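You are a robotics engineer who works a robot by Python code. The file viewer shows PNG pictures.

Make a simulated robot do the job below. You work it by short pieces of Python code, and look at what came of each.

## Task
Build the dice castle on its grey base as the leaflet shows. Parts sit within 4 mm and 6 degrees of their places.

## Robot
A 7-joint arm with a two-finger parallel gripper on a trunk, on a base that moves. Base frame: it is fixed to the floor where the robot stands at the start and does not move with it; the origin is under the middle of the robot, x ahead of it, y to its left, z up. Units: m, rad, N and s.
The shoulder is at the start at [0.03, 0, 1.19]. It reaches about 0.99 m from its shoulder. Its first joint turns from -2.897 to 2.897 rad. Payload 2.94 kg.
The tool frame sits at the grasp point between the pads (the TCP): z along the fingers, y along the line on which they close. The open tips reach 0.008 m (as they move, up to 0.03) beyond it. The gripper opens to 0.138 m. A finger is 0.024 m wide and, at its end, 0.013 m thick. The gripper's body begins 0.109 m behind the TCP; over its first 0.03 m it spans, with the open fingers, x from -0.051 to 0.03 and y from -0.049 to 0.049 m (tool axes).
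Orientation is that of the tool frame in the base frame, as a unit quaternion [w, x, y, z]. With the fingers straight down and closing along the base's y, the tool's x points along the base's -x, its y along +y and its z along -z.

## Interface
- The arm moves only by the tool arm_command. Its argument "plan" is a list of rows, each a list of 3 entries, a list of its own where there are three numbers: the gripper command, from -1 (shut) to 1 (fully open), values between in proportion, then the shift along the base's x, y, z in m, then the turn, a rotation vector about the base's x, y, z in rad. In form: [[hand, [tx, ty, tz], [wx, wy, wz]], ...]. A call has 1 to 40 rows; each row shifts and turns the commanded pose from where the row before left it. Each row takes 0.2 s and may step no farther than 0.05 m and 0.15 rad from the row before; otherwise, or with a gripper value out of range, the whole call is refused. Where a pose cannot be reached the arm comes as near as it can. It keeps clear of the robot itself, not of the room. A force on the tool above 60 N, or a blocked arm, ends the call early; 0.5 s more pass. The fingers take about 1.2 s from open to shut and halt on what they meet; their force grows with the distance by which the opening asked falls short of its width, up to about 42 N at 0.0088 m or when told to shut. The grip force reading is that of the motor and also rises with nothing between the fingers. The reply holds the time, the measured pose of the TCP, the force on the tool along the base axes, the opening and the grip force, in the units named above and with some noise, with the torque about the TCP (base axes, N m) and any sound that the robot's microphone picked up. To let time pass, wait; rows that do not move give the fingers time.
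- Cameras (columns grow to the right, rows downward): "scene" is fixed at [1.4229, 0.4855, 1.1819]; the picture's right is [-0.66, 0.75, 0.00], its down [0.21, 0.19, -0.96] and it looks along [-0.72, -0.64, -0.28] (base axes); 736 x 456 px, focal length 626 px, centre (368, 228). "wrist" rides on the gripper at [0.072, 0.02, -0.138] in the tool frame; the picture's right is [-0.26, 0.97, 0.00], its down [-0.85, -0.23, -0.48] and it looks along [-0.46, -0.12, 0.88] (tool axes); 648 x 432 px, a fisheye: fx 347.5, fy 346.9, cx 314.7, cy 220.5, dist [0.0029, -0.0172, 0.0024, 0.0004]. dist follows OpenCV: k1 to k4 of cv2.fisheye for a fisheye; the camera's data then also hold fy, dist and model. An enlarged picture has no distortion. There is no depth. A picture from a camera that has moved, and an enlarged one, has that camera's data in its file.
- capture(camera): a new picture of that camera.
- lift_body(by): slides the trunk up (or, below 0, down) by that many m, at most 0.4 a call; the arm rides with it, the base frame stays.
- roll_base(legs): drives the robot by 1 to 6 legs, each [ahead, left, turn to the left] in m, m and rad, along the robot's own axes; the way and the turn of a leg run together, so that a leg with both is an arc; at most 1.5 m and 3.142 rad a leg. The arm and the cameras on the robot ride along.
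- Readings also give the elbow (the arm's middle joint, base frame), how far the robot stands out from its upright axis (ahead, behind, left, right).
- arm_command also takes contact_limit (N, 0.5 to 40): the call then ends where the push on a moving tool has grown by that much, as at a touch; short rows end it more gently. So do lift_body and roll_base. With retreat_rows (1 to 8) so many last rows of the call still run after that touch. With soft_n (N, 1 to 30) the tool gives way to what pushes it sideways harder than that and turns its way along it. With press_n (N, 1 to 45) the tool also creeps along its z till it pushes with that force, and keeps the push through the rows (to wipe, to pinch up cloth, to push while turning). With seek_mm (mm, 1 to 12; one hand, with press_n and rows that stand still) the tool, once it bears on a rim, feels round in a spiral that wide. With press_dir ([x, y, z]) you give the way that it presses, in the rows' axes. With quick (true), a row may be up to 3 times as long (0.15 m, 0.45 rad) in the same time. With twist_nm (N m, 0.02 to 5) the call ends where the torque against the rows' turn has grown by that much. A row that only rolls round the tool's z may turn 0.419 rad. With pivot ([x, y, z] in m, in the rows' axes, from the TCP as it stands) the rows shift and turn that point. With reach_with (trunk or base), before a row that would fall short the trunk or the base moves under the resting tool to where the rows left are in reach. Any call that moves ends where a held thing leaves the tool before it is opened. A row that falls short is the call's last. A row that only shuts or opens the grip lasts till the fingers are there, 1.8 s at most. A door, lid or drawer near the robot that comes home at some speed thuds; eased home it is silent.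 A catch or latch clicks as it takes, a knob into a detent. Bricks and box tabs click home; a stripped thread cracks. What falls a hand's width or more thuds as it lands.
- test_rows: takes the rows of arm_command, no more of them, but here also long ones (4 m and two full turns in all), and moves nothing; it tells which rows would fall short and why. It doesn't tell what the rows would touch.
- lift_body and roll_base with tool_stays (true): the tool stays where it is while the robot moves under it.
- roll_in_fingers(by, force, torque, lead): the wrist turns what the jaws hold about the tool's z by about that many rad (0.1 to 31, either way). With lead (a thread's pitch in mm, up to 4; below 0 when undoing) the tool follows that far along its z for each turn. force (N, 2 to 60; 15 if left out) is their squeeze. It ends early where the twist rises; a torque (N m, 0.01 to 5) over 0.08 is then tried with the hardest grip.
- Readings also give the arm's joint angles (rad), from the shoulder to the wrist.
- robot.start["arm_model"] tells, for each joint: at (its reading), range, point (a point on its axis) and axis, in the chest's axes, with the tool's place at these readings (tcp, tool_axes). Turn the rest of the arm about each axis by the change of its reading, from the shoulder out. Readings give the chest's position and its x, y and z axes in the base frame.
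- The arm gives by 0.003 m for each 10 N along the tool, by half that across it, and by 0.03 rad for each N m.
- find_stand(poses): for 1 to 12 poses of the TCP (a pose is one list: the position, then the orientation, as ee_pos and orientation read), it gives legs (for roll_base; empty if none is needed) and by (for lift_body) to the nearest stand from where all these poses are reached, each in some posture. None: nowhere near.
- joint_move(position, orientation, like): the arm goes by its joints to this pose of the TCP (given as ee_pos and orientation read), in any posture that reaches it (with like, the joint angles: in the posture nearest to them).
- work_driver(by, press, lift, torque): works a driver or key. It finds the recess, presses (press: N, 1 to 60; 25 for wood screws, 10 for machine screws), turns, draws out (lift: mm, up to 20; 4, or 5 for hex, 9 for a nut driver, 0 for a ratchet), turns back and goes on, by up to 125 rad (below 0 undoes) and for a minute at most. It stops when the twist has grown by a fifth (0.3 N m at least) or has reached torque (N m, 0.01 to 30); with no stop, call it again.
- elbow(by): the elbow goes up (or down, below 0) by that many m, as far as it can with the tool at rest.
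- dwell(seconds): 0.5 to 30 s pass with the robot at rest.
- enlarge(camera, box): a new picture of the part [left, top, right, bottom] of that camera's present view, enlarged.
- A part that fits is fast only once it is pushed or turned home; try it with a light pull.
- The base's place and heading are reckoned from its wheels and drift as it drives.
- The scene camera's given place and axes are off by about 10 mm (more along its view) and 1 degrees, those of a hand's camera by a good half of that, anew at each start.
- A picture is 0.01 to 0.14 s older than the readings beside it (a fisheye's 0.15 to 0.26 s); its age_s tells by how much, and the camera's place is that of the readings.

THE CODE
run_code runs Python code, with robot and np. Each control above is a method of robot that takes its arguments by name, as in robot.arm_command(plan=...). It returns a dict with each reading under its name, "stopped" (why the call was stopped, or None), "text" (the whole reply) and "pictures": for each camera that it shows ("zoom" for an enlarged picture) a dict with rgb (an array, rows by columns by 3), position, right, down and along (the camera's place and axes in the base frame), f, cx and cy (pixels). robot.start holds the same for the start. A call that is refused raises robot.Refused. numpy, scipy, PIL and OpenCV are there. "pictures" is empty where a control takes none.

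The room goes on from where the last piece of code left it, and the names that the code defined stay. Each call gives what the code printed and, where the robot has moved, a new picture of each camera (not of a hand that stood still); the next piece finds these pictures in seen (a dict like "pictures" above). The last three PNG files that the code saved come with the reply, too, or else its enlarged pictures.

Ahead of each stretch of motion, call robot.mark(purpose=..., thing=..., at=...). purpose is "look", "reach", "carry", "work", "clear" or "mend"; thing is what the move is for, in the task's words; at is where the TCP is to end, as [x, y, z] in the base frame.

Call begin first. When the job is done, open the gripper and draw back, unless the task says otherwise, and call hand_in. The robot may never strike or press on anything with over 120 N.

Request:
begin()

```text
The code runs in /workdir/runs/start0.
t: 0.0
ee_pos: [0.4007, -0.0035, 1.1229]
orientation: [0.001, 0.0, 1.0, -0.001]
contact_force: [-0.6, 0.5, 0.0]
wrist_torque: [0.0, -0.02, -0.01]
opening: 0.1383
grasp_force: 0.1
joint angles: [-0.267, 0.054, -0.284, 2.065, 0.017, 1.026, -0.026]
elbow: [0.0841, 0.0063, 1.549]
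trunk travel left (down, up): [-0.41, 0.043]
robot x, y, heading: [-0.002, 0.0002, 0.003]
stands out: [0.451, 0.283, 0.283, 0.283]
chest position: [-0.0013, -0.0005, 1.1896]
chest axes: [[1.0, 0.0, 0.0], [0.0, 1.0, 0.0], [0.0, 0.0, 1.0]]
at 0 s; pictures: scene, wrist
```

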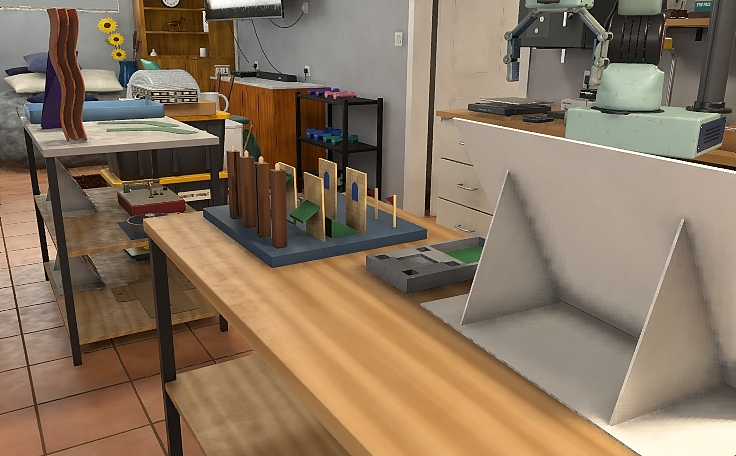

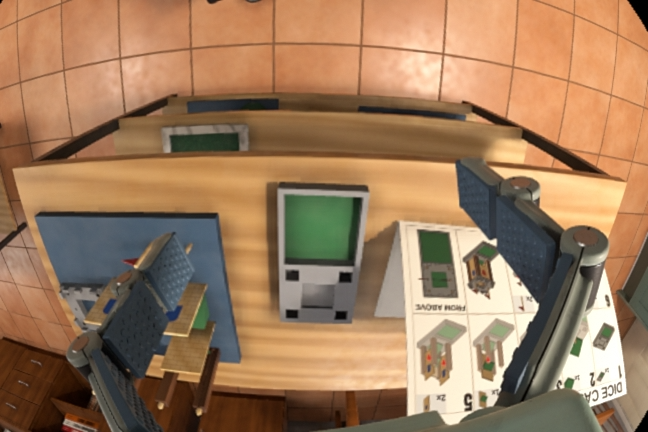

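```python
print(robot.start.keys())
for k,v in robot.start.items():
    if k not in('pictures',): print(k, v)
for k,v in robot.start['pictures'].items():
    print(k,{a:b for a,b in v.items() if a!='rgb'})
r=robot.enlarge(camera='scene',box=[190,130,440,285])
r2=robot.enlarge(camera='wrist',box=[390,200,640,432])
r3=robot.enlarge(camera='wrist',box=[20,190,280,432])
print({a:b for a,b in r2['pictures']['zoom'].items() if a!='rgb'}, r2['pictures']['zoom']['rgb'].shape)
```

```text
dict_keys(['stopped', 'text', 't', 'ee_pos', 'orientation', 'contact_force', 'wrist_torque', 'opening', 'grasp_force', 'joint angles', 'elbow', 'trunk travel left (down, up)', 'robot x, y, heading', 'stands out', 'chest position', 'chest axes', 'pictures', 'arm_model'])
stopped None
text t: 0.0
ee_pos: [0.4007, -0.0035, 1.1229]
orientation: [0.001, 0.0, 1.0, -0.001]
contact_force: [-0.6, 0.5, 0.0]
wrist_torque: [0.0, -0.02, -0.01]
opening: 0.1383
grasp_force: 0.1
joint angles: [-0.267, 0.054, -0.284, 2.065, 0.017, 1.026, -0.026]
elbow: [0.0841, 0.0063, 1.549]
trunk travel left (down, up): [-0.41, 0.043]
robot x, y, heading: [-0.002, 0.0002, 0.003]
stands out: [0.451, 0.283, 0.283, 0.283]
chest position: [-0.0013, -0.0005, 1.1896]
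chest axes: [[1.0, 0.0, 0.0], [0.0, 1.0, 0.0], [0.0, 0.0, 1.0]]
t 0.0
ee_pos [0.4007, -0.0035, 1.1229]
orientation [0.001, 0.0, 1.0, -0.001]
contact_force [-0.6, 0.5, 0.0]
wrist_torque [0.0, -0.02, -0.01]
opening 0.1383
grasp_force 0.1
joint angles [-0.267, 0.054, -0.284, 2.065, 0.017, 1.026, -0.026]
elbow [0.0841, 0.0063, 1.549]
trunk travel left (down, up) [-0.41, 0.043]
robot x, y, heading [-0.002, 0.0002, 0.003]
stands out [0.451, 0.283, 0.283, 0.283]
chest position [-0.0013, -0.0005, 1.1896]
chest axes [[1.0, 0.0, 0.0], [0.0, 1.0, 0.0], [0.0, 0.0, 1.0]]
arm_model {'at': [-0.26669, 0.05428, -0.28397, 2.06385, 0.01798, 1.02573, -0.02618], 'range': [[-2.86234, 2.86234], [-1.46608, 2.05949], [-2.56563, 2.56563], [0.03491, 2.56563], [-2.86234, 2.86234], [-2.00713, 2.00713], [-3.00197, 3.00197]], 'point': [[0.03, 0.0, -0.14], [0.03, 0.0, 0.0], [0.0357, 0.0015, 0.1078], [0.083, 0.0045, 0.3577], [0.1965, 0.0022, 0.3289], [0.3999, -0.0032, 0.2055], [0.3999, -0.0032, 0.1355]], 'axis': [[0.0, 0.0, -1.0], [-0.2635, 0.9647, 0.0], [0.0523, 0.0143, 0.9985], [0.017, 0.9997, -0.0152], [0.8548, -0.0224, -0.5185], [0.0263, 0.9997, 0.0001], [0.0, 0.0001, -1.0]], 'slides': [False, False, False, False, False, False, False], 'tcp': [0.3999, -0.0031, -0.0665], 'tool_axes': [[-1.0, 0.0001, 0.0], [0.0001, 1.0, 0.0001], [0.0, 0.0001, -1.0]]}
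scene {'position': array([1.4229, 0.4855, 1.1819]), 'right': array([-0.6637,  0.748 ,  0.    ]), 'down': array([ 0.2117,  0.1878, -0.9591]), 'along': array([-0.7175, -0.6365, -0.283 ]), 'f': 625.9, 'cx': 368.0, 'cy': 228.0, 'age_s': 0.05}
wrist {'position': array([0.3261, 0.0165, 1.2607]), 'right': array([2.617e-01, 9.652e-01, 7.000e-04]), 'down': array([ 0.8495, -0.2307,  0.4746]), 'along': array([ 0.4583, -0.1236, -0.8802]), 'f': 347.5, 'cx': 314.7, 'cy': 220.5, 'fy': 346.9, 'dist': array([ 0.0029, -0.0172,  0.0024,  0.0004]), 'model': 'fisheye', 'age_s': 0.214}
{'position': array([0.3261, 0.0165, 1.2607]), 'right': array([2.617e-01, 9.652e-01, 7.000e-04]), 'down': array([ 0.8495, -0.2307,  0.4746]), 'along': array([ 0.4583, -0.1236, -0.8802]), 'f': 290.3, 'cx': 25.3, 'cy': 25.3, 'age_s': 0.214} (648, 648, 3)
at 0 s; pictures: 002_zoom.png, 003_zoom.png, 004_zoom.png
```

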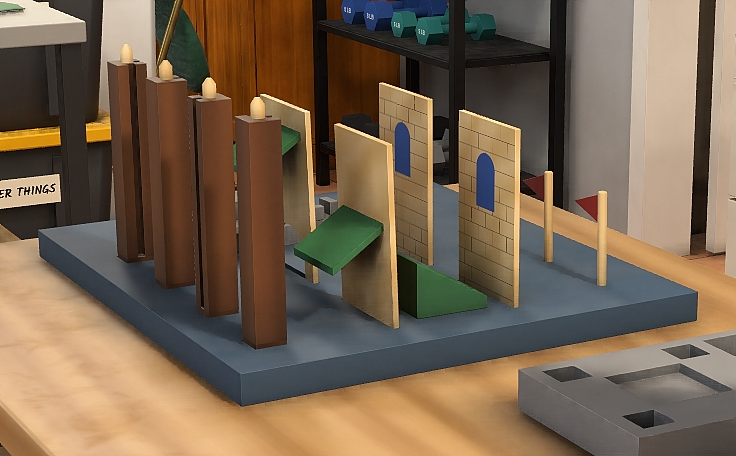

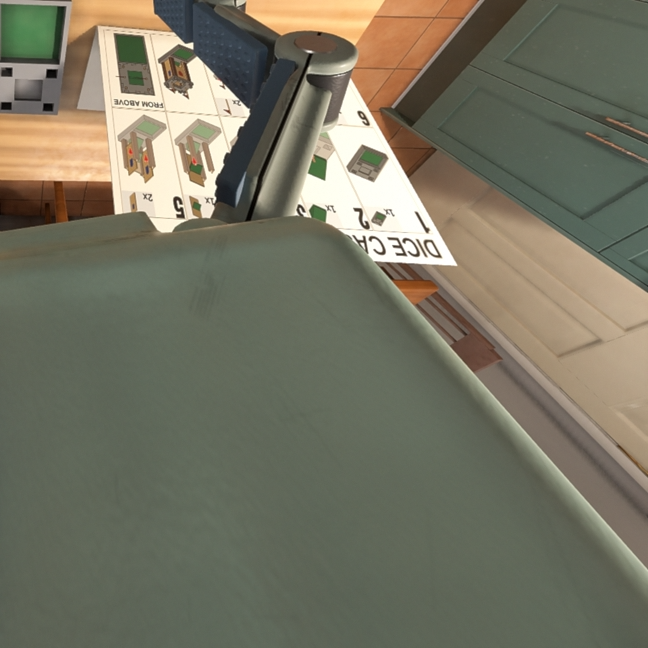

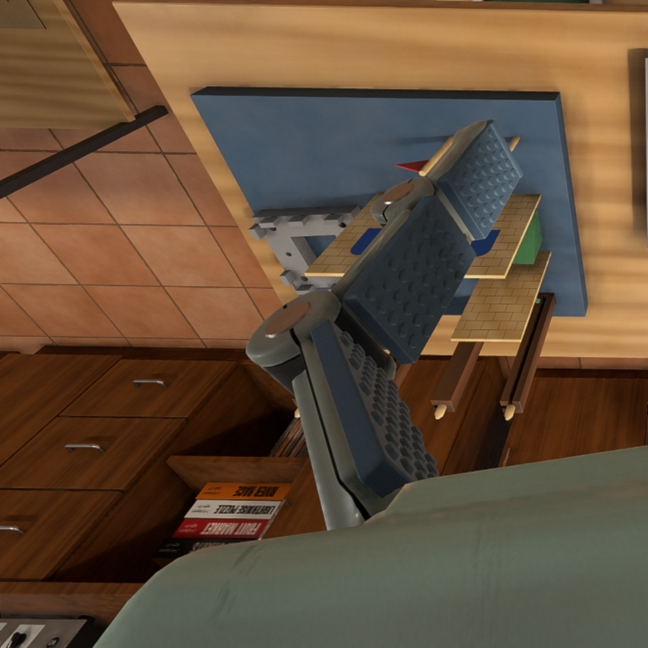

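```python
import cv2, numpy as np
from PIL import Image
from scipy.spatial.transform import Rotation as Rot
np.set_printoptions(precision=4,suppress=True,linewidth=150)
def camR(p): return np.array([p['right'],p['down'],p['along']],float)
def proj(p,X):
    X=np.asarray(X,float); sh=X.shape[:-1]
    c=(X.reshape(-1,3)-p['position'])@camR(p).T
    if p.get('model')=='fisheye':
        r=np.hypot(c[:,0],c[:,1]); th=np.arctan2(r,c[:,2]); k=p['dist']
        td=th*(1+k[0]*th**2+k[1]*th**4+k[2]*th**6+k[3]*th**8)
        s=td/np.maximum(r,1e-12)
        u=p['f']*c[:,0]*s+p['cx']; v=p['fy']*c[:,1]*s+p['cy']
    else:
        u=p['f']*c[:,0]/c[:,2]+p['cx']; v=p.get('fy',p['f'])*c[:,1]/c[:,2]+p['cy']
    return np.stack([u,v],-1).reshape(sh+(2,))
def ray(p,uv):
    uv=np.asarray(uv,float); sh=uv.shape[:-1]; uv=uv.reshape(-1,2)
    x=(uv[:,0]-p['cx'])/p['f']; y=(uv[:,1]-p['cy'])/p.get('fy',p['f'])
    if p.get('model')=='fisheye':
        td=np.hypot(x,y); th=td.copy(); k=p['dist']
        for _ in range(15):
            th-= (th*(1+k[0]*th**2+k[1]*th**4+k[2]*th**6+k[3]*th**8)-td)/(1+3*k[0]*th**2+5*k[1]*th**4+7*k[2]*th**6+9*k[3]*th**8)
        s=np.sin(th)/np.maximum(td,1e-12); c=np.stack([x*s,y*s,np.cos(th)],-1)
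    else:
        c=np.stack([x,y,np.ones_like(x)],-1); c/=np.linalg.norm(c,axis=1,keepdims=True)
    return (c@camR(p)).reshape(sh+(3,))
def onz(p,uv,z):
    d=ray(p,uv); t=(z-p['position'][2])/d[...,2]
    return p['position']+d*t[...,None]
def tri(obs):
    A=np.zeros((3,3));b=np.zeros(3)
    for p,uv in obs:
        d=ray(p,uv);M=np.eye(3)-np.outer(d,d);A+=M;b+=M@p['position']
    X=np.linalg.solve(A,b)
    return X,[np.round(proj(p,X)-uv,1) for p,uv in obs]
def save(img,name,scale=1):
    if scale!=1: img=cv2.resize(img,None,fx=scale,fy=scale,interpolation=cv2.INTER_CUBIC)
    Image.fromarray(np.ascontiguousarray(img)).save(name)
def zoom(cam,box): return robot.enlarge(camera=cam,box=[int(b) for b in box])['pictures']['zoom']
S0=robot.start['pictures']['scene'];W0=robot.start['pictures']['wrist']
z=zoom('wrist',[400,215,510,325]); save(z['rgb'][::-1,::-1],'a.png'); print({a:b for a,b in z.items() if a!='rgb'},z['rgb'].shape)
z=zoom('wrist',[260,175,390,335]); save(z['rgb'][::-1,::-1],'b.png'); print({a:b for a,b in z.items() if a!='rgb'},z['rgb'].shape);ZB0=z
z=zoom('scene',[355,220,495,305]); save(z['rgb'],'c.png');SB0=z
```

```text
{'position': array([0.3261, 0.0165, 1.2607]), 'right': array([0.2617, 0.9652, 0.0007]), 'down': array([ 0.8495, -0.2307,  0.4746]), 'along': array([ 0.4583, -0.1236, -0.8802]), 'f': 1606.2, 'cx': -402.7, 'cy': 56.5, 'age_s': 0.214} (648, 648, 3)
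{'position': array([0.3261, 0.0165, 1.2607]), 'right': array([0.2617, 0.9652, 0.0007]), 'down': array([ 0.8495, -0.2307,  0.4746]), 'along': array([ 0.4583, -0.1236, -0.8802]), 'f': 1343.0, 'cx': 280.9, 'cy': 179.9, 'age_s': 0.214} (648, 648, 3)
at 0 s; pictures: a.png, b.png, c.png
```

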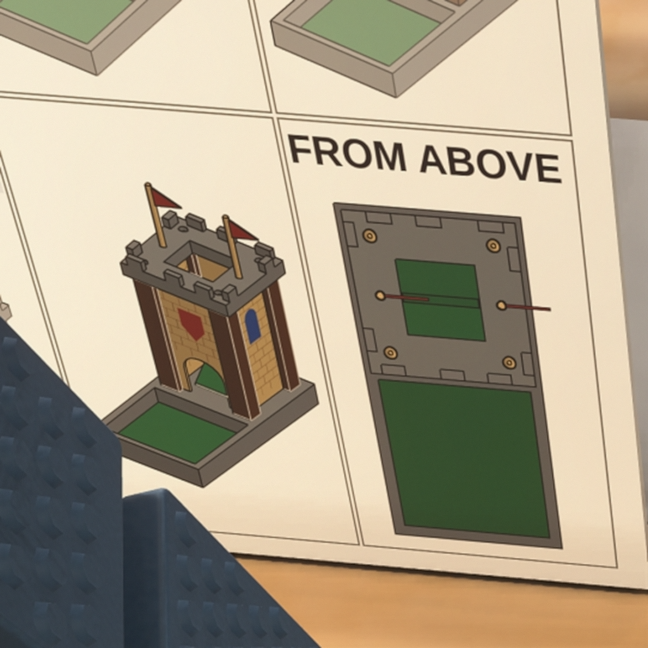

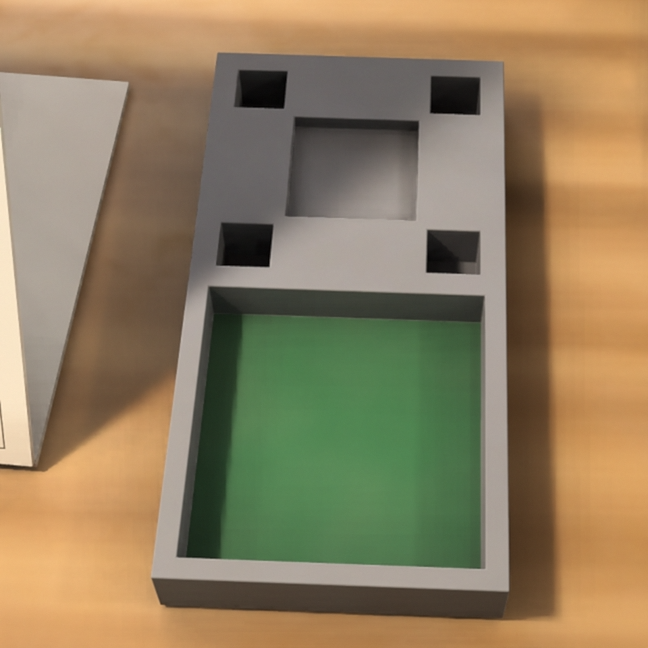

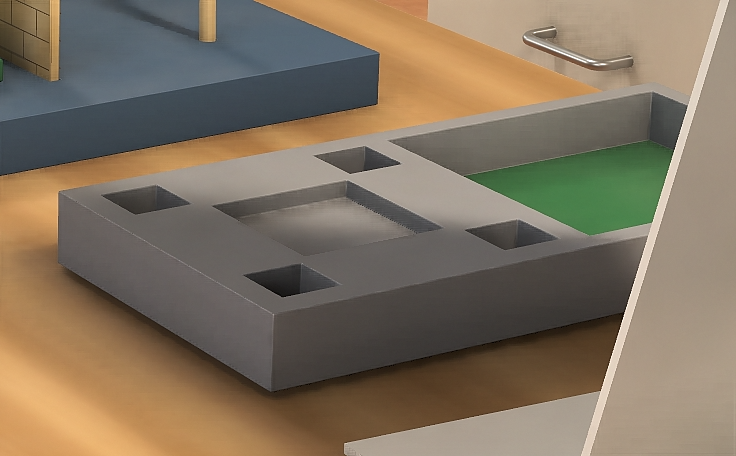

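```python
F=lambda u,v:(647-u,647-v)
for n,a,b in [('farL',(218,53),(274,315)),('farR',(504,61),(59,191)),('sockFL_farL',(238,70),(281,297)),('sockFR_farR',(479,77),(101,195)),('tray farR',(484,296),(388,141)),('tray farL',(209,287),(589,235)),('tray nearR',(484,569),(652,92))]:
    print(n,tri([(ZB0,F(*a)),(SB0,b)]))
z=zoom('wrist',[405,305,525,425]); save(z['rgb'][::-1,::-1],'a.png')
SP1=zoom('scene',[215,140,345,265]); save(SP1['rgb'],'b.png',1.5)
SP2=zoom('scene',[270,150,410,245]); save(SP2['rgb'],'c.png',1.5)
```

```text
farL (array([ 0.7464, -0.0353,  0.8515]), [array([-4.6,  5.6]), array([9.2, 5.9])])
farR (array([ 0.7099, -0.1481,  0.8525]), [array([-4.1,  5.6]), array([6.9, 5.8])])
sockFL_farL (array([ 0.7349, -0.0415,  0.8518]), [array([-5.2,  6.3]), array([10.2,  6.5])])
sockFR_farR (array([ 0.7043, -0.1357,  0.8525]), [array([-4.5,  6. ]), array([7.6, 6.2])])
tray farR (array([ 0.5992, -0.1046,  0.8514]), [array([-4.7,  5.2]), array([7. , 4.3])])
tray farL (array([ 0.6306, -0.0071,  0.851 ]), [array([-6.1,  5.8]), array([10. ,  4.4])])
tray nearR (array([ 0.4934, -0.0714,  0.8505]), [array([-5.8,  5.4]), array([7.5, 3.2])])
at 0 s; pictures: a.png, b.png, c.png
```

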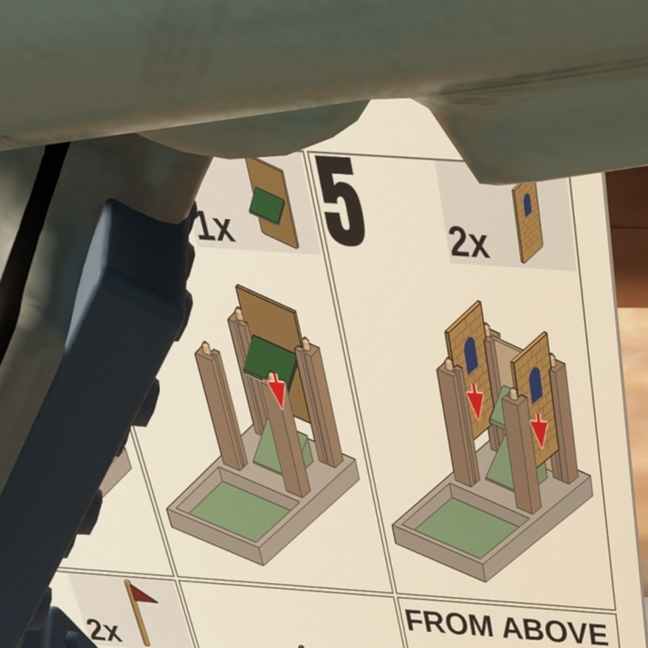

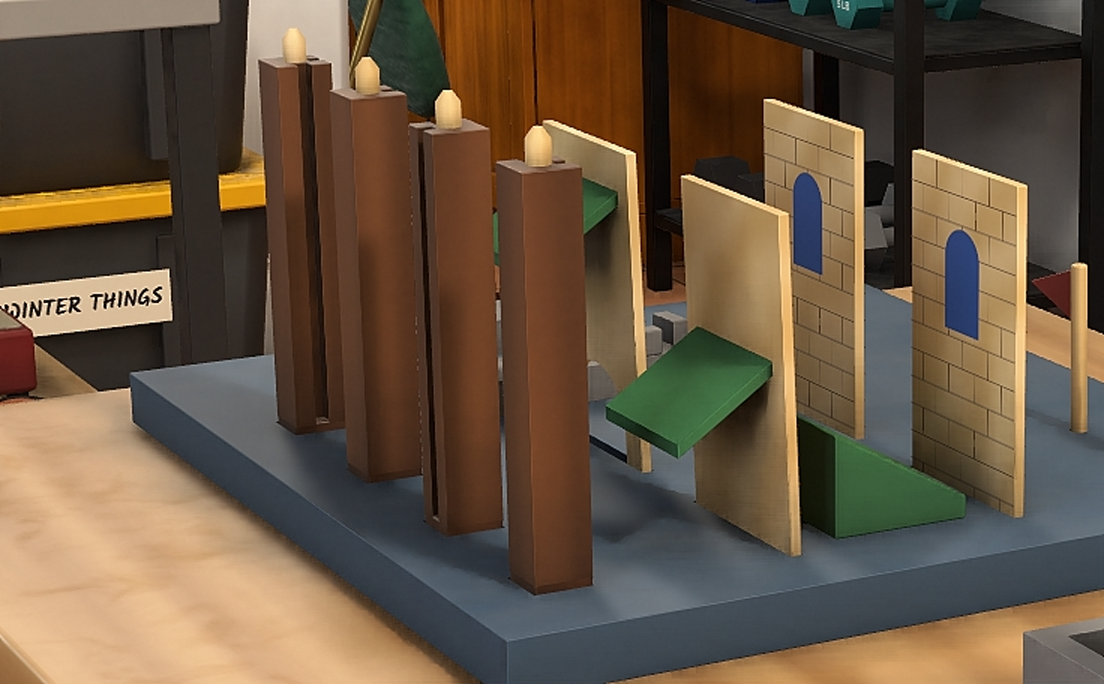

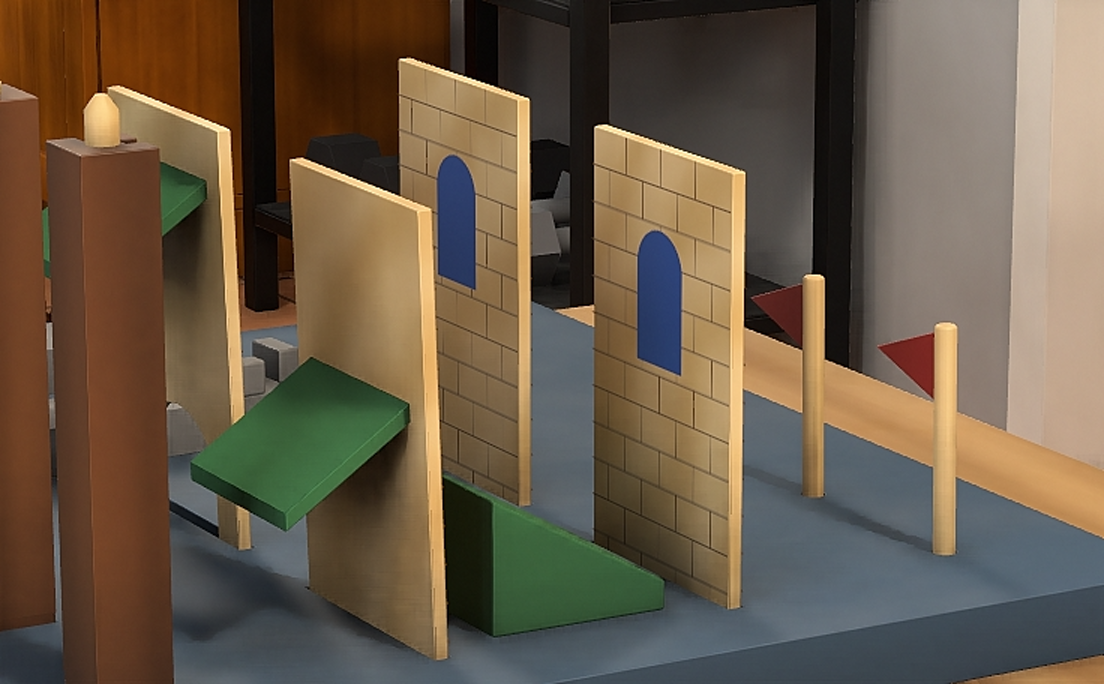

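```python
def q2R(q): return Rot.from_quat([q[1],q[2],q[3],q[0]])
def R2q(R): q=R.as_quat(); return [q[3],q[0],q[1],q[2]]
R0=q2R(robot.start['orientation']);P0=np.array(robot.start['ee_pos'])
print(R0.inv().apply(W0['position']-P0), R0.inv().apply(camR(W0)))
CT=np.array([0.072,0.02,-0.138]); CRt=R0.inv().apply(camR(W0))
RD=Rot.from_matrix(np.diag([-1.,1,-1]))
def yawR(deg): return Rot.from_euler('z',deg,degrees=True)*RD
def vcam(P,R):
    p=dict(W0); p['position']=np.array(P)+R.apply(CT); a=R.apply(CRt); p['right'],p['down'],p['along']=a; return p
print('leaf BR',onz(W0,(400,221),0.825))
print('tray', onz(W0,[(37,216),(217,216),(241,362)],0.85))
print('tray scene', onz(S0,[(272,257),(427,229),(203,208)],0.85))
for z in (1.04,1.06,1.08): print(z,onz(S0,[(453,119),(735,172)],z), onz(W0,(624,392),z))
print('table',onz(W0,[(14,168),(300,158),(626,182),(300,390)],0.825))
for i in range(5):
    r=robot.capture(camera='wrist'); print(r.keys() if i==0 else '', r.get('ee_pos'), r.get('orientation'), r['pictures']['wrist']['position'], r['pictures']['wrist']['along'])
```

```text
[ 0.0743  0.0197 -0.138 ] [[-0.2617  0.9652 -0.0021]
 [-0.8504 -0.2316 -0.4724]
 [-0.4565 -0.1218  0.8814]]
leaf BR [0.5863 0.0749 0.825 ]
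tray [[ 0.406  -0.5006  0.85  ]
 [ 0.4981 -0.1684  0.85  ]
 [ 0.7979 -0.2558  0.85  ]]
tray scene [[ 0.8088 -0.2671  0.85  ]
 [ 0.5134 -0.1744  0.85  ]
 [ 0.7004 -0.6189  0.85  ]]
1.04 [[ 0.3896 -0.209   1.04  ]
 [ 0.6129  0.331   1.04  ]] [1.0095 0.5075 1.04  ]
1.06 [[ 0.5352 -0.1111  1.06  ]
 [ 0.7271  0.3528  1.06  ]] [0.9476 0.463  1.06  ]
1.08 [[ 0.6809 -0.0132  1.08  ]
 [ 0.8412  0.3745  1.08  ]] [0.8856 0.4185 1.08  ]
table [[ 0.3105 -0.5325  0.825 ]
 [ 0.4578 -0.0389  0.825 ]
 [ 0.6265  0.539   0.825 ]
 [ 0.9496 -0.1854  0.825 ]]
dict_keys(['stopped', 'text', 'taken', 'pictures']) None None [0.3261 0.0165 1.2607] [ 0.4583 -0.1236 -0.8802]
 None None [0.3261 0.0165 1.2607] [ 0.4583 -0.1236 -0.8802]
 None None [0.3261 0.0165 1.2607] [ 0.4583 -0.1236 -0.8802]
 None None [0.3261 0.0165 1.2607] [ 0.4583 -0.1236 -0.8802]
 None None [0.3261 0.0165 1.2607] [ 0.4583 -0.1236 -0.8802]
at 0 s; pictures: none, as the robot has not moved
```

```python
from scipy.spatial.transform import Slerp
ST=dict(P=P0.copy(),R=R0,g=1.0)
LOG=[]
def gcmd(w): return float(np.clip(2*w/0.138-1,-1,1))
def show(r):
    print({k:r[k] for k in ('t','stopped','ee_pos','orientation','contact_force','wrist_torque','opening','grasp_force') if k in r})
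def call(plan,**kw):
    r=robot.arm_command(plan=[[float(g),[float(x) for x in t],[float(x) for x in w]] for g,t,w in plan],**kw)
    ST['P']=np.array(r['ee_pos']);ST['R']=q2R(r['orientation']);ST['g']=plan[-1][0];ST['r']=r
    LOG.append(r); return r
def mkpath(pts,R1=None,g=None,v=0.22,w=0.55,blend=0.04,rwin=(0,1),gwin=(0,1),nmin=2,P=None,Rs=None):
    P=ST['P'] if P is None else P; Rs=ST['R'] if Rs is None else Rs
    pts=[np.array(P,float)]+[np.array(p,float) for p in pts]
    d=[pts[0]]
    for i in range(1,len(pts)-1):
        a,b,c=pts[i-1:i+2]; la=np.linalg.norm(b-a); lc=np.linalg.norm(c-b)
        ra=min(blend,la*0.49); rc=min(blend,lc*0.49)
        p0=b+(a-b)/la*ra; p2=b+(c-b)/lc*rc
        for t in np.linspace(0,1,15): d.append((1-t)**2*p0+2*t*(1-t)*b+t*t*p2)
    d.append(pts[-1]); d=np.array(d)
    s=np.r_[0,np.cumsum(np.linalg.norm(np.diff(d,axis=0),axis=1)+1e-9)]; L=s[-1]
    rv=((R1*Rs.inv()).as_rotvec() if R1 is not None else np.zeros(3))
    g1=ST['g'] if g is None else g
    n=nmin
    while True:
        t=np.linspace(0,1,n+1); u=0.35*t+0.65*(3*t*t-2*t**3)
        X=np.stack([np.interp(u*L,s,d[:,k]) for k in range(3)],1)
        ur=np.clip((u-rwin[0])/(rwin[1]-rwin[0]),0,1); ug=np.clip((u-gwin[0])/(gwin[1]-gwin[0]),0,1)
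        if (np.linalg.norm(np.diff(X,axis=0),axis=1).max()<=v*0.2 and np.diff(ur).max()*np.linalg.norm(rv)<=w*0.2) or n>=40: break
        n+=1
    return [[ST['g']+(g1-ST['g'])*ug[i+1],X[i+1]-X[i],rv*(ur[i+1]-ur[i])] for i in range(n)]
def still(n,g=None): return [[ST['g'] if g is None else g,np.zeros(3),np.zeros(3)]]*n
def go(pts,R1=None,g=None,kw={},**k):
    pl=mkpath(pts,R1,g,**k); r=call(pl,**kw); show(r); return r
def cap(c='wrist'): return robot.capture(camera=c)['pictures'][c]
T=[0.47,0.02,1.15]
print(proj(vcam(T,yawR(6)),[[0.586,0.075,0.825],[0.74,0.02,1.085],[0.87,0.41,1.085],[0.65,-0.35,0.9]]))
robot.mark(purpose='look',thing='leaflet',at=T)
r=go([T],yawR(6),gcmd(0.016),gwin=(0,0.5),v=0.1)
print(r['text'])
W1=cap()
print(ST['R'].inv().apply(W1['position']-ST['P']), ST['R'].inv().apply(camR(W1)))
```

```text
[[364.3644 178.9927]
 [353.2673 407.6544]
 [596.4305 385.5075]
 [106.4105 276.8138]]
{'t': 1.7, 'stopped': None, 'ee_pos': [0.4691, 0.0214, 1.1488], 'orientation': [-0.001, -0.052, 0.999, 0.001], 'contact_force': [-0.7, 0.8, 0.2], 'wrist_torque': [-0.01, 0.0, 0.04], 'opening': 0.016, 'grasp_force': 0.1}
t: 1.7
ee_pos: [0.4691, 0.0214, 1.1488]
orientation: [-0.001, -0.052, 0.999, 0.001]
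contact_force: [-0.7, 0.8, 0.2]
wrist_torque: [-0.01, 0.0, 0.04]
opening: 0.016
grasp_force: 0.1
joint angles: [-0.264, 0.209, -0.251, 1.796, 0.061, 1.145, -0.113]
elbow: [0.135, 0.0207, 1.5387]
joints allow a turn about the tool's z of: [4.014, -2.967]
trunk travel left (down, up): [-0.41, 0.043]
robot x, y, heading: [-0.002, 0.0002, 0.003]
stands out: [0.521, 0.283, 0.283, 0.283]
chest position: [-0.0012, -0.0005, 1.1896]
chest axes: [[1.0, 0.0, -0.0001], [0.0, 1.0, 0.0], [0.0001, 0.0, 1.0]]
[ 0.0741  0.018  -0.1372] [[-0.2599  0.9656 -0.0018]
 [-0.849  -0.2293 -0.476 ]
 [-0.4601 -0.1223  0.8795]]
at 2 s; pictures: scene, wrist
```

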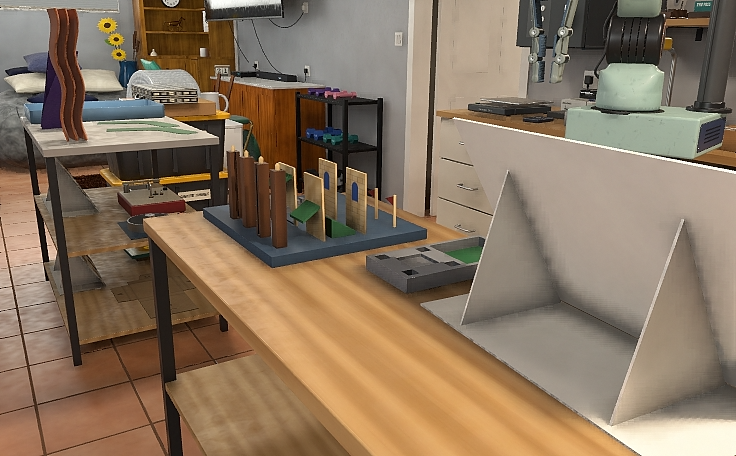

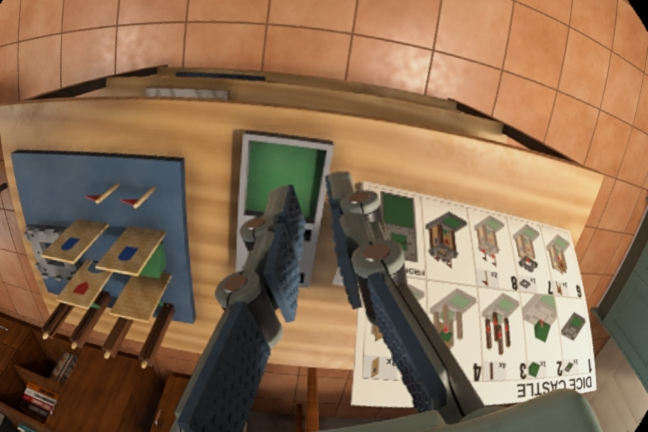

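```python
def reproj(z,target,up,f,size=(900,900)):
    a=np.array(target,float)-z['position'];a/=np.linalg.norm(a)
    rt=np.cross(a,up);rt/=np.linalg.norm(rt);dn=np.cross(a,rt)
    p=dict(position=z['position'],right=rt,down=dn,along=a,f=f,cx=size[0]/2,cy=size[1]/2)
    uu,vv=np.meshgrid(np.arange(size[0]),np.arange(size[1]))
    m=proj(z,z['position']+ray(p,np.stack([uu,vv],-1))).astype(np.float32)
    p['rgb']=cv2.remap(z['rgb'],m[...,0],m[...,1],cv2.INTER_CUBIC);return p
def look(box,name,W=None,up=(0.5,0,1)):
    z=zoom('wrist',box);W=W or cap()
    c=((box[0]+box[2])/2,(box[1]+box[3])/2);s=max(box[2]-box[0],box[3]-box[1])
    p=reproj(z,W['position']+ray(W,c),up,900*347/s);save(p['rgb'],name);print(z['f']);return p
look([505,290,600,385],'a.png');look([425,285,525,385],'b.png');look([470,205,585,305],'c.png');
```

```text
1062.6
1495.3
1196.7
at 2 s; pictures: a.png, b.png, c.png
```

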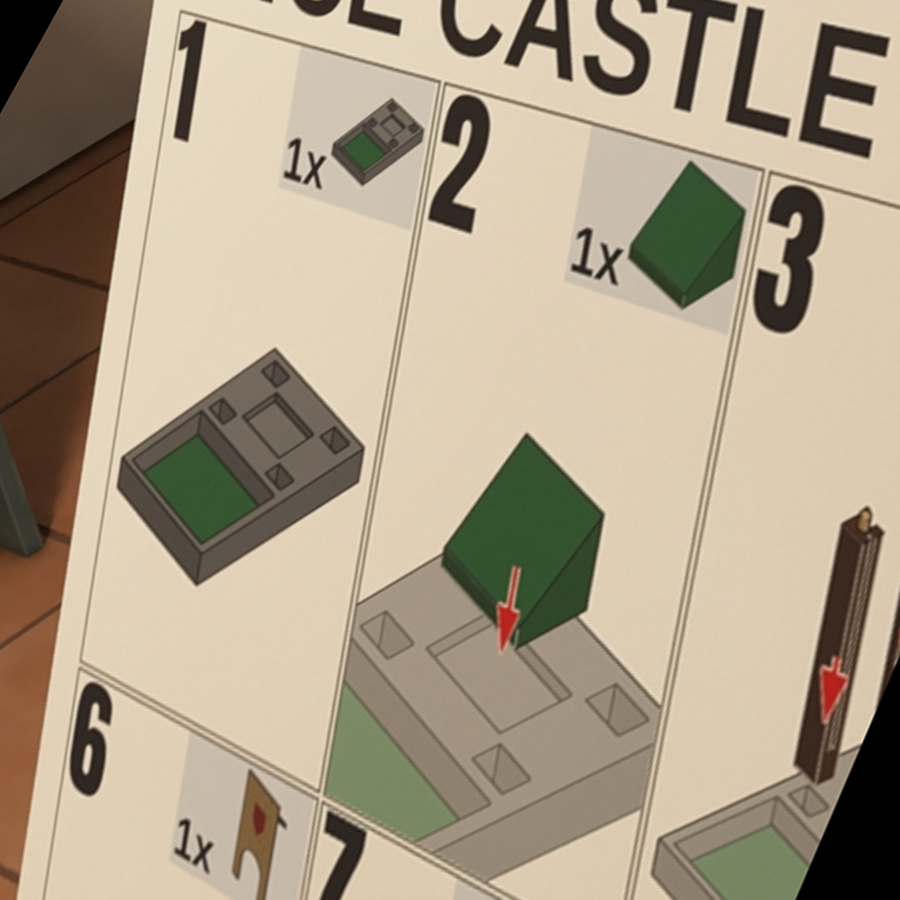

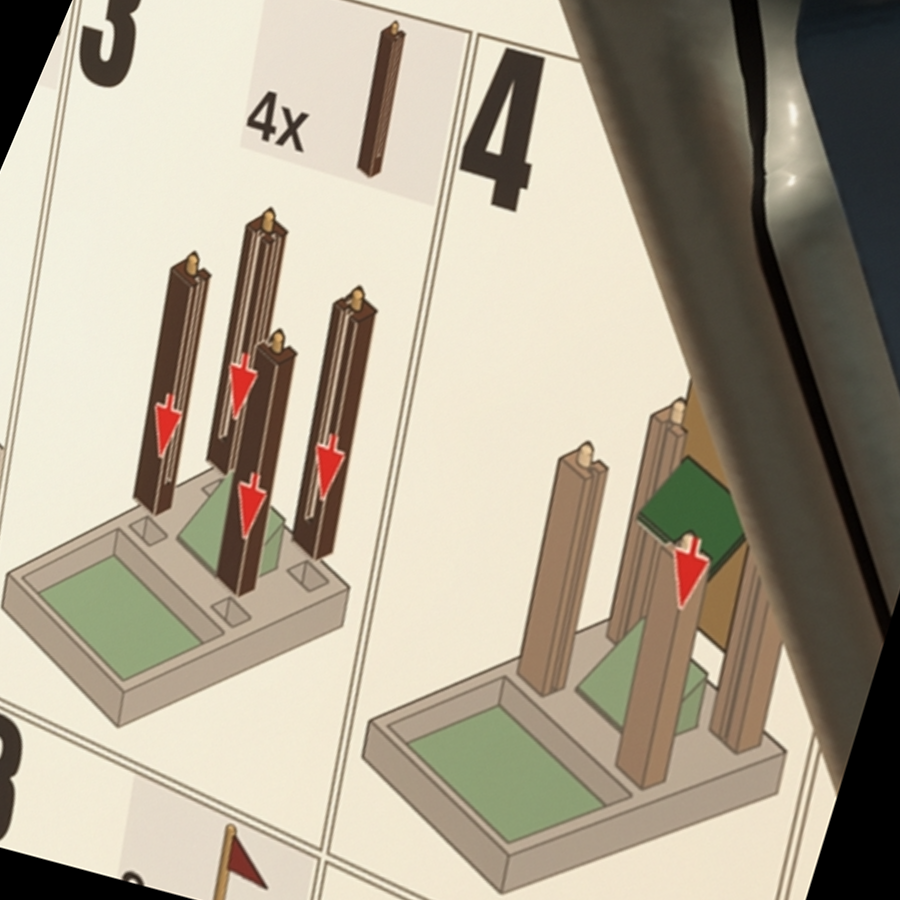

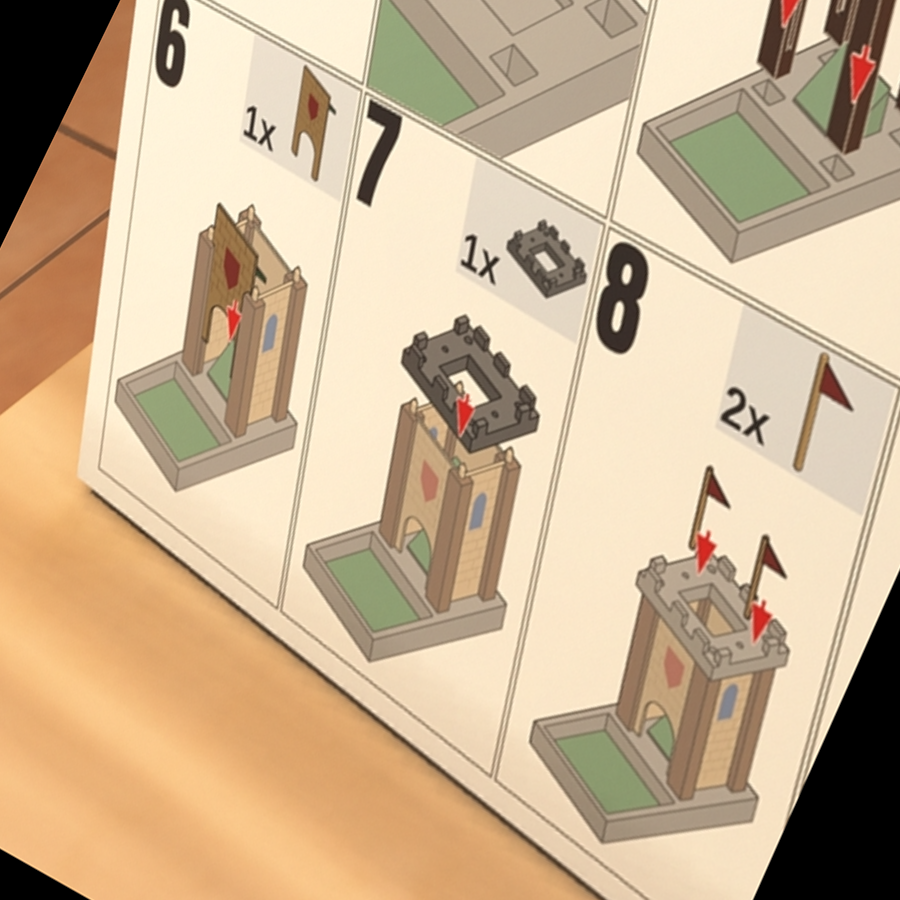

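```python
ZT1=look([35,275,185,375],'a.png',up=(1,-0.3,0));ZT2=look([65,170,185,290],'b.png',up=(1,-0.3,0));ZT3=look([15,210,115,310],'c.png',up=(1,-0.3,0));
```

```text
838.4
1289.2
1123.5
at 2 s; pictures: a.png, b.png, c.png
```

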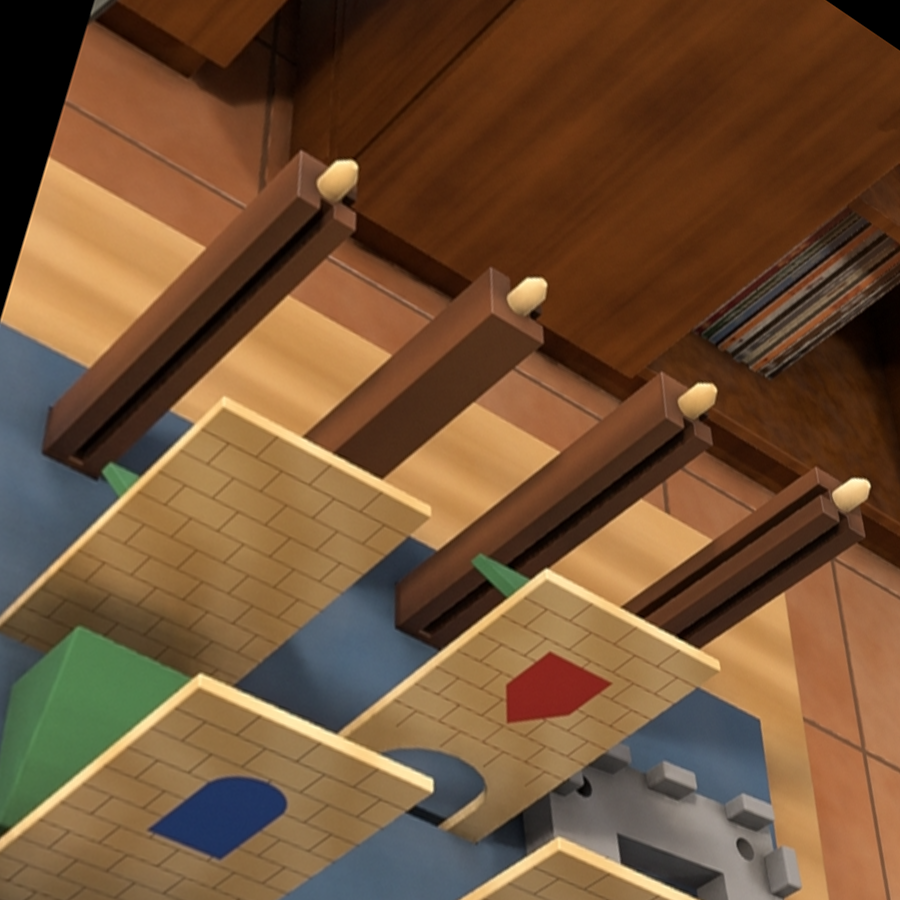

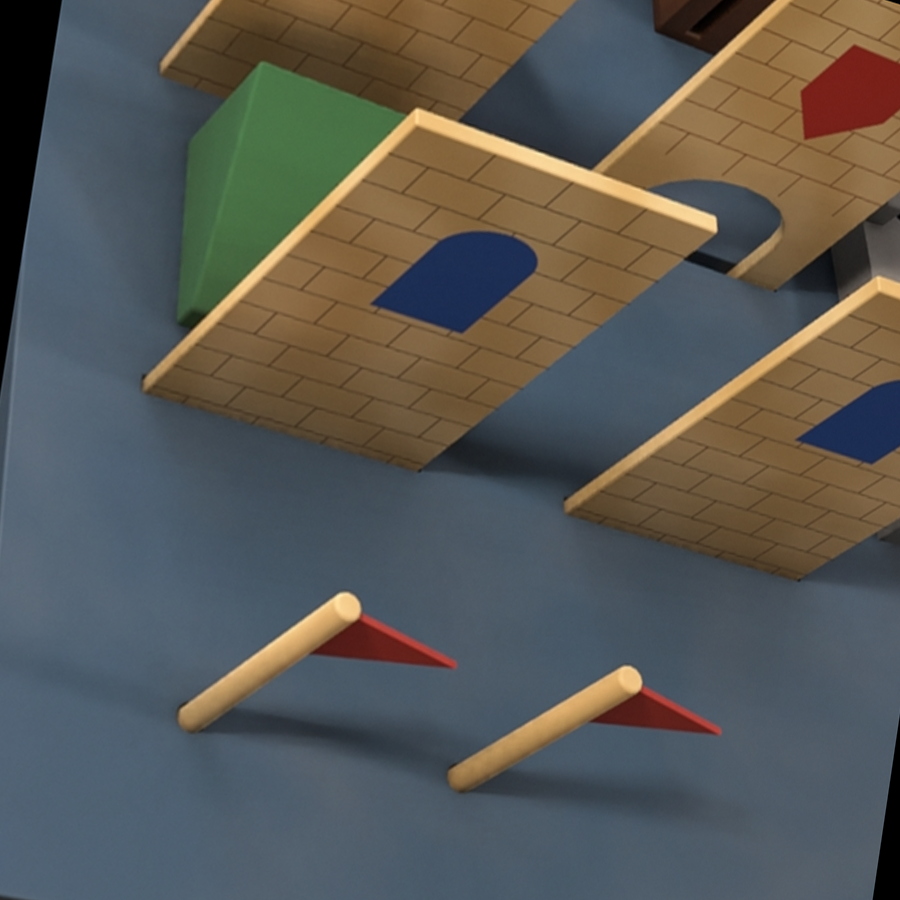

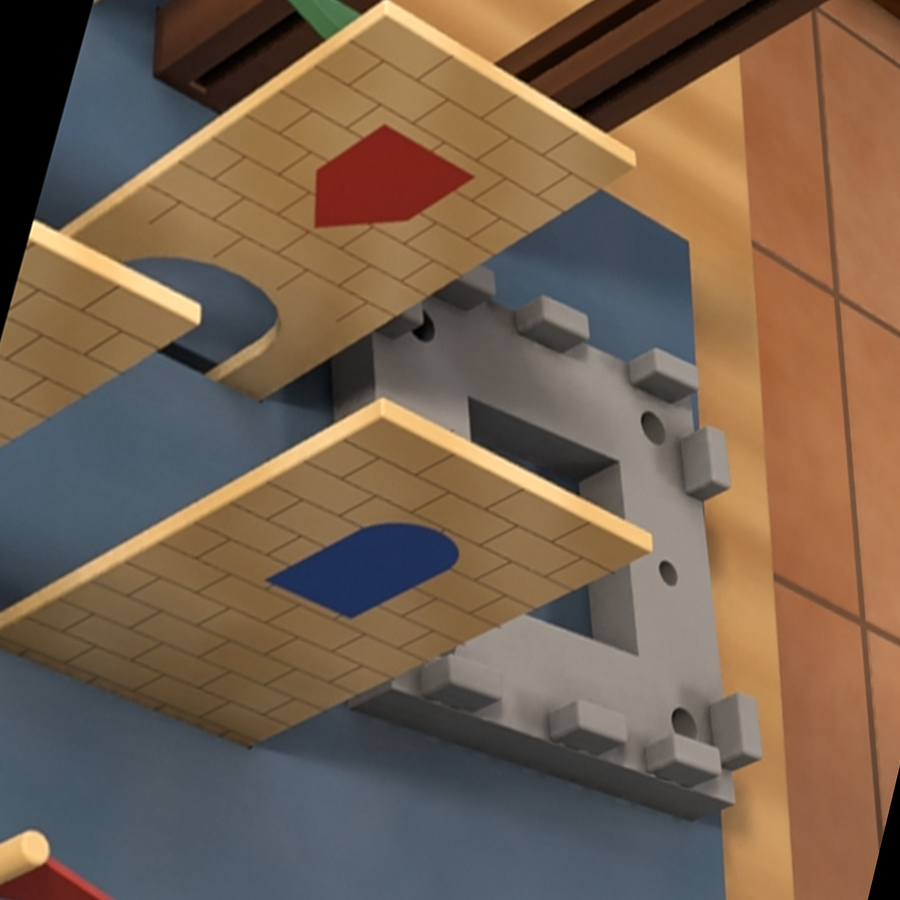

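```python
am=robot.start['arm_model']
def fk(r):
    q=r['joint angles'];P=np.array(am['tcp']);M=np.array(am['tool_axes']).T
    for i in range(6,-1,-1):
        ax=np.array(am['axis'][i]);ax/=np.linalg.norm(ax);Ri=Rot.from_rotvec(ax*(q[i]-am['at'][i]));o=np.array(am['point'][i])
        P=o+Ri.apply(P-o);M=Ri.as_matrix()@M
    C=np.array(r['chest axes']).T
    return np.array(r['chest position'])+C@P,Rot.from_matrix(C@M)
for W,r in ((W0,robot.start),(W1,LOG[0])):
    P,R=fk(r);print('fk',P,(R*RD.inv()).as_rotvec(degrees=True),'meas',r['ee_pos'],(q2R(r['orientation'])*RD.inv()).as_rotvec(degrees=True))
    print(R.inv().apply(W['position']-P),R.inv().apply(camR(W)).ravel())
print(LOG[0]['pictures']['wrist']['position'],W1['position'],seen['wrist']['position'])
```

```text
fk [ 0.3981 -0.0037  1.1228] [-0.0366  0.0671  0.0281] meas [0.4007, -0.0035, 1.1229] [-0.1146 -0.1146  0.    ]
[ 0.0721  0.0202 -0.1378] [-0.2622  0.9651 -0.0016 -0.8488 -0.2314 -0.4754 -0.4593 -0.1233  0.8797]
fk [0.4667 0.0205 1.1489] [0.2266 0.0731 6.0658] meas [0.4691, 0.0214, 1.1488] [0.1146 0.1146 5.9593]
[ 0.0715  0.019  -0.1371] [-0.2617  0.9652  0.0003 -0.8489 -0.23   -0.4757 -0.4592 -0.1248  0.8796]
Traceback (most recent call last):
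  File "code8", line 13, in <module>
    print(LOG[0]['pictures']['wrist']['position'],W1['position'],seen['wrist']['position'])
          ~~~~~~~~~~~~~~~~~~^^^^^^^^^
KeyError: 'wrist'
at 2 s; pictures: none, as the robot has not moved
```

```python
for i in range(4):
    r=robot.dwell(seconds=0.5);w=cap();P,R=fk(r)
    print(r['ee_pos'],r['orientation'],r['contact_force'],r['chest position'],P,w['position'],w['along'])
print(r['text'])
```

```text
[0.4678, 0.02, 1.1508] [0.0, -0.052, 0.999, 0.001] [1.3, -0.8, 0.4] [-0.0013, -0.0005, 1.1896] [0.4669 0.0205 1.1501] [0.3928 0.0319 1.2879] [ 0.4701 -0.0726 -0.8796]
[0.4677, 0.02, 1.1507] [0.0, -0.052, 0.999, 0.001] [0.2, -0.5, 0.0] [-0.0013, -0.0005, 1.1896] [0.4669 0.0205 1.1501] [0.3927 0.0319 1.2878] [ 0.4701 -0.0726 -0.8797]
[0.4677, 0.02, 1.1507] [0.0, -0.052, 0.999, 0.001] [0.0, -0.1, -0.1] [-0.0013, -0.0005, 1.1896] [0.4669 0.0205 1.1501] [0.3927 0.0319 1.2878] [ 0.47   -0.0726 -0.8797]
[0.4677, 0.02, 1.1507] [0.0, -0.052, 0.999, 0.001] [0.4, 0.7, -0.1] [-0.0013, -0.0005, 1.1896] [0.4669 0.0205 1.1501] [0.3927 0.0319 1.2878] [ 0.47   -0.0726 -0.8797]
t: 3.7
ee_pos: [0.4677, 0.02, 1.1507]
orientation: [0.0, -0.052, 0.999, 0.001]
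contact_force: [0.4, 0.7, -0.1]
mean force: [0.13, 0.24, -0.16]
wrist_torque: [0.0, 0.0, -0.02]
opening: 0.016
grasp_force: 0.0
joint angles: [-0.264, 0.208, -0.251, 1.794, 0.061, 1.147, -0.113]
elbow: [0.1346, 0.02, 1.535]
trunk travel left (down, up): [-0.41, 0.043]
robot x, y, heading: [-0.002, 0.0002, 0.003]
stands out: [0.521, 0.283, 0.283, 0.283]
chest position: [-0.0013, -0.0005, 1.1896]
chest axes: [[1.0, 0.0, 0.0], [0.0, 1.0, 0.0], [0.0, 0.0, 1.0]]
at 4 s; pictures: scene, wrist
```

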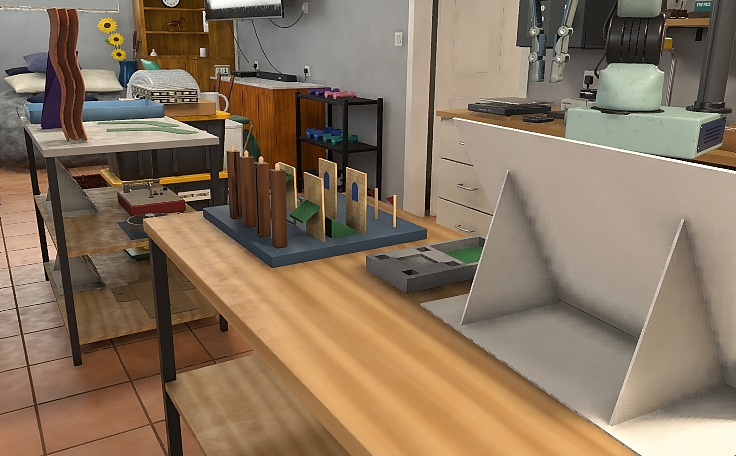

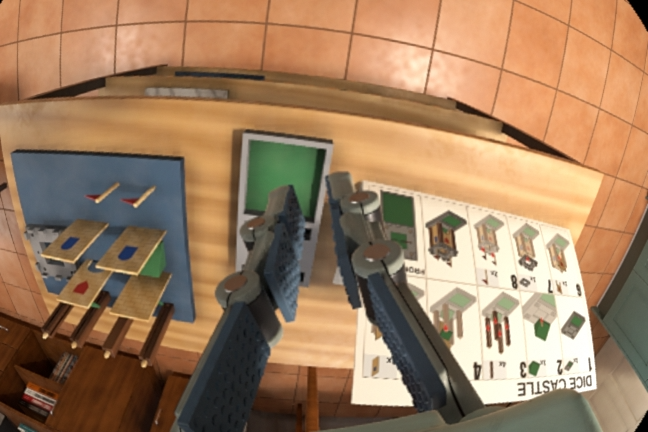

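```python
u,_,vt=np.linalg.svd(np.array([[-0.262,0.9652,0],[-0.8489,-0.2307,-0.4755],[-0.4592,-0.1243,0.8796]]));CRt=u@vt
def tcp_from(w):
    R=Rot.from_matrix(camR(w).T@CRt); return w['position']-R.apply(CT),R
def sync():
    w=cap();ST['P'],ST['R']=tcp_from(w);return w
W1=sync();print(ST['P'],(ST['R']*RD.inv()).as_rotvec(degrees=True), tcp_from(W0)[0],(tcp_from(W0)[1]*RD.inv()).as_rotvec(degrees=True))
ZF1=zoom('wrist',[255,160,375,280]);save(ZF1['rgb'],'a.png',1.5)
SF1=zoom('scene',[490,15,612,91]);save(SF1['rgb'],'b.png',1.5)
save(W0['rgb'][140:340,100:560],'c.png',3)
```

```text
[0.4665 0.02   1.1498] [ 0.2281 -0.0473  5.9551] [ 0.398  -0.0034  1.1226] [0.0451 0.0554 0.0183]
at 4 s; pictures: a.png, b.png, c.png
```

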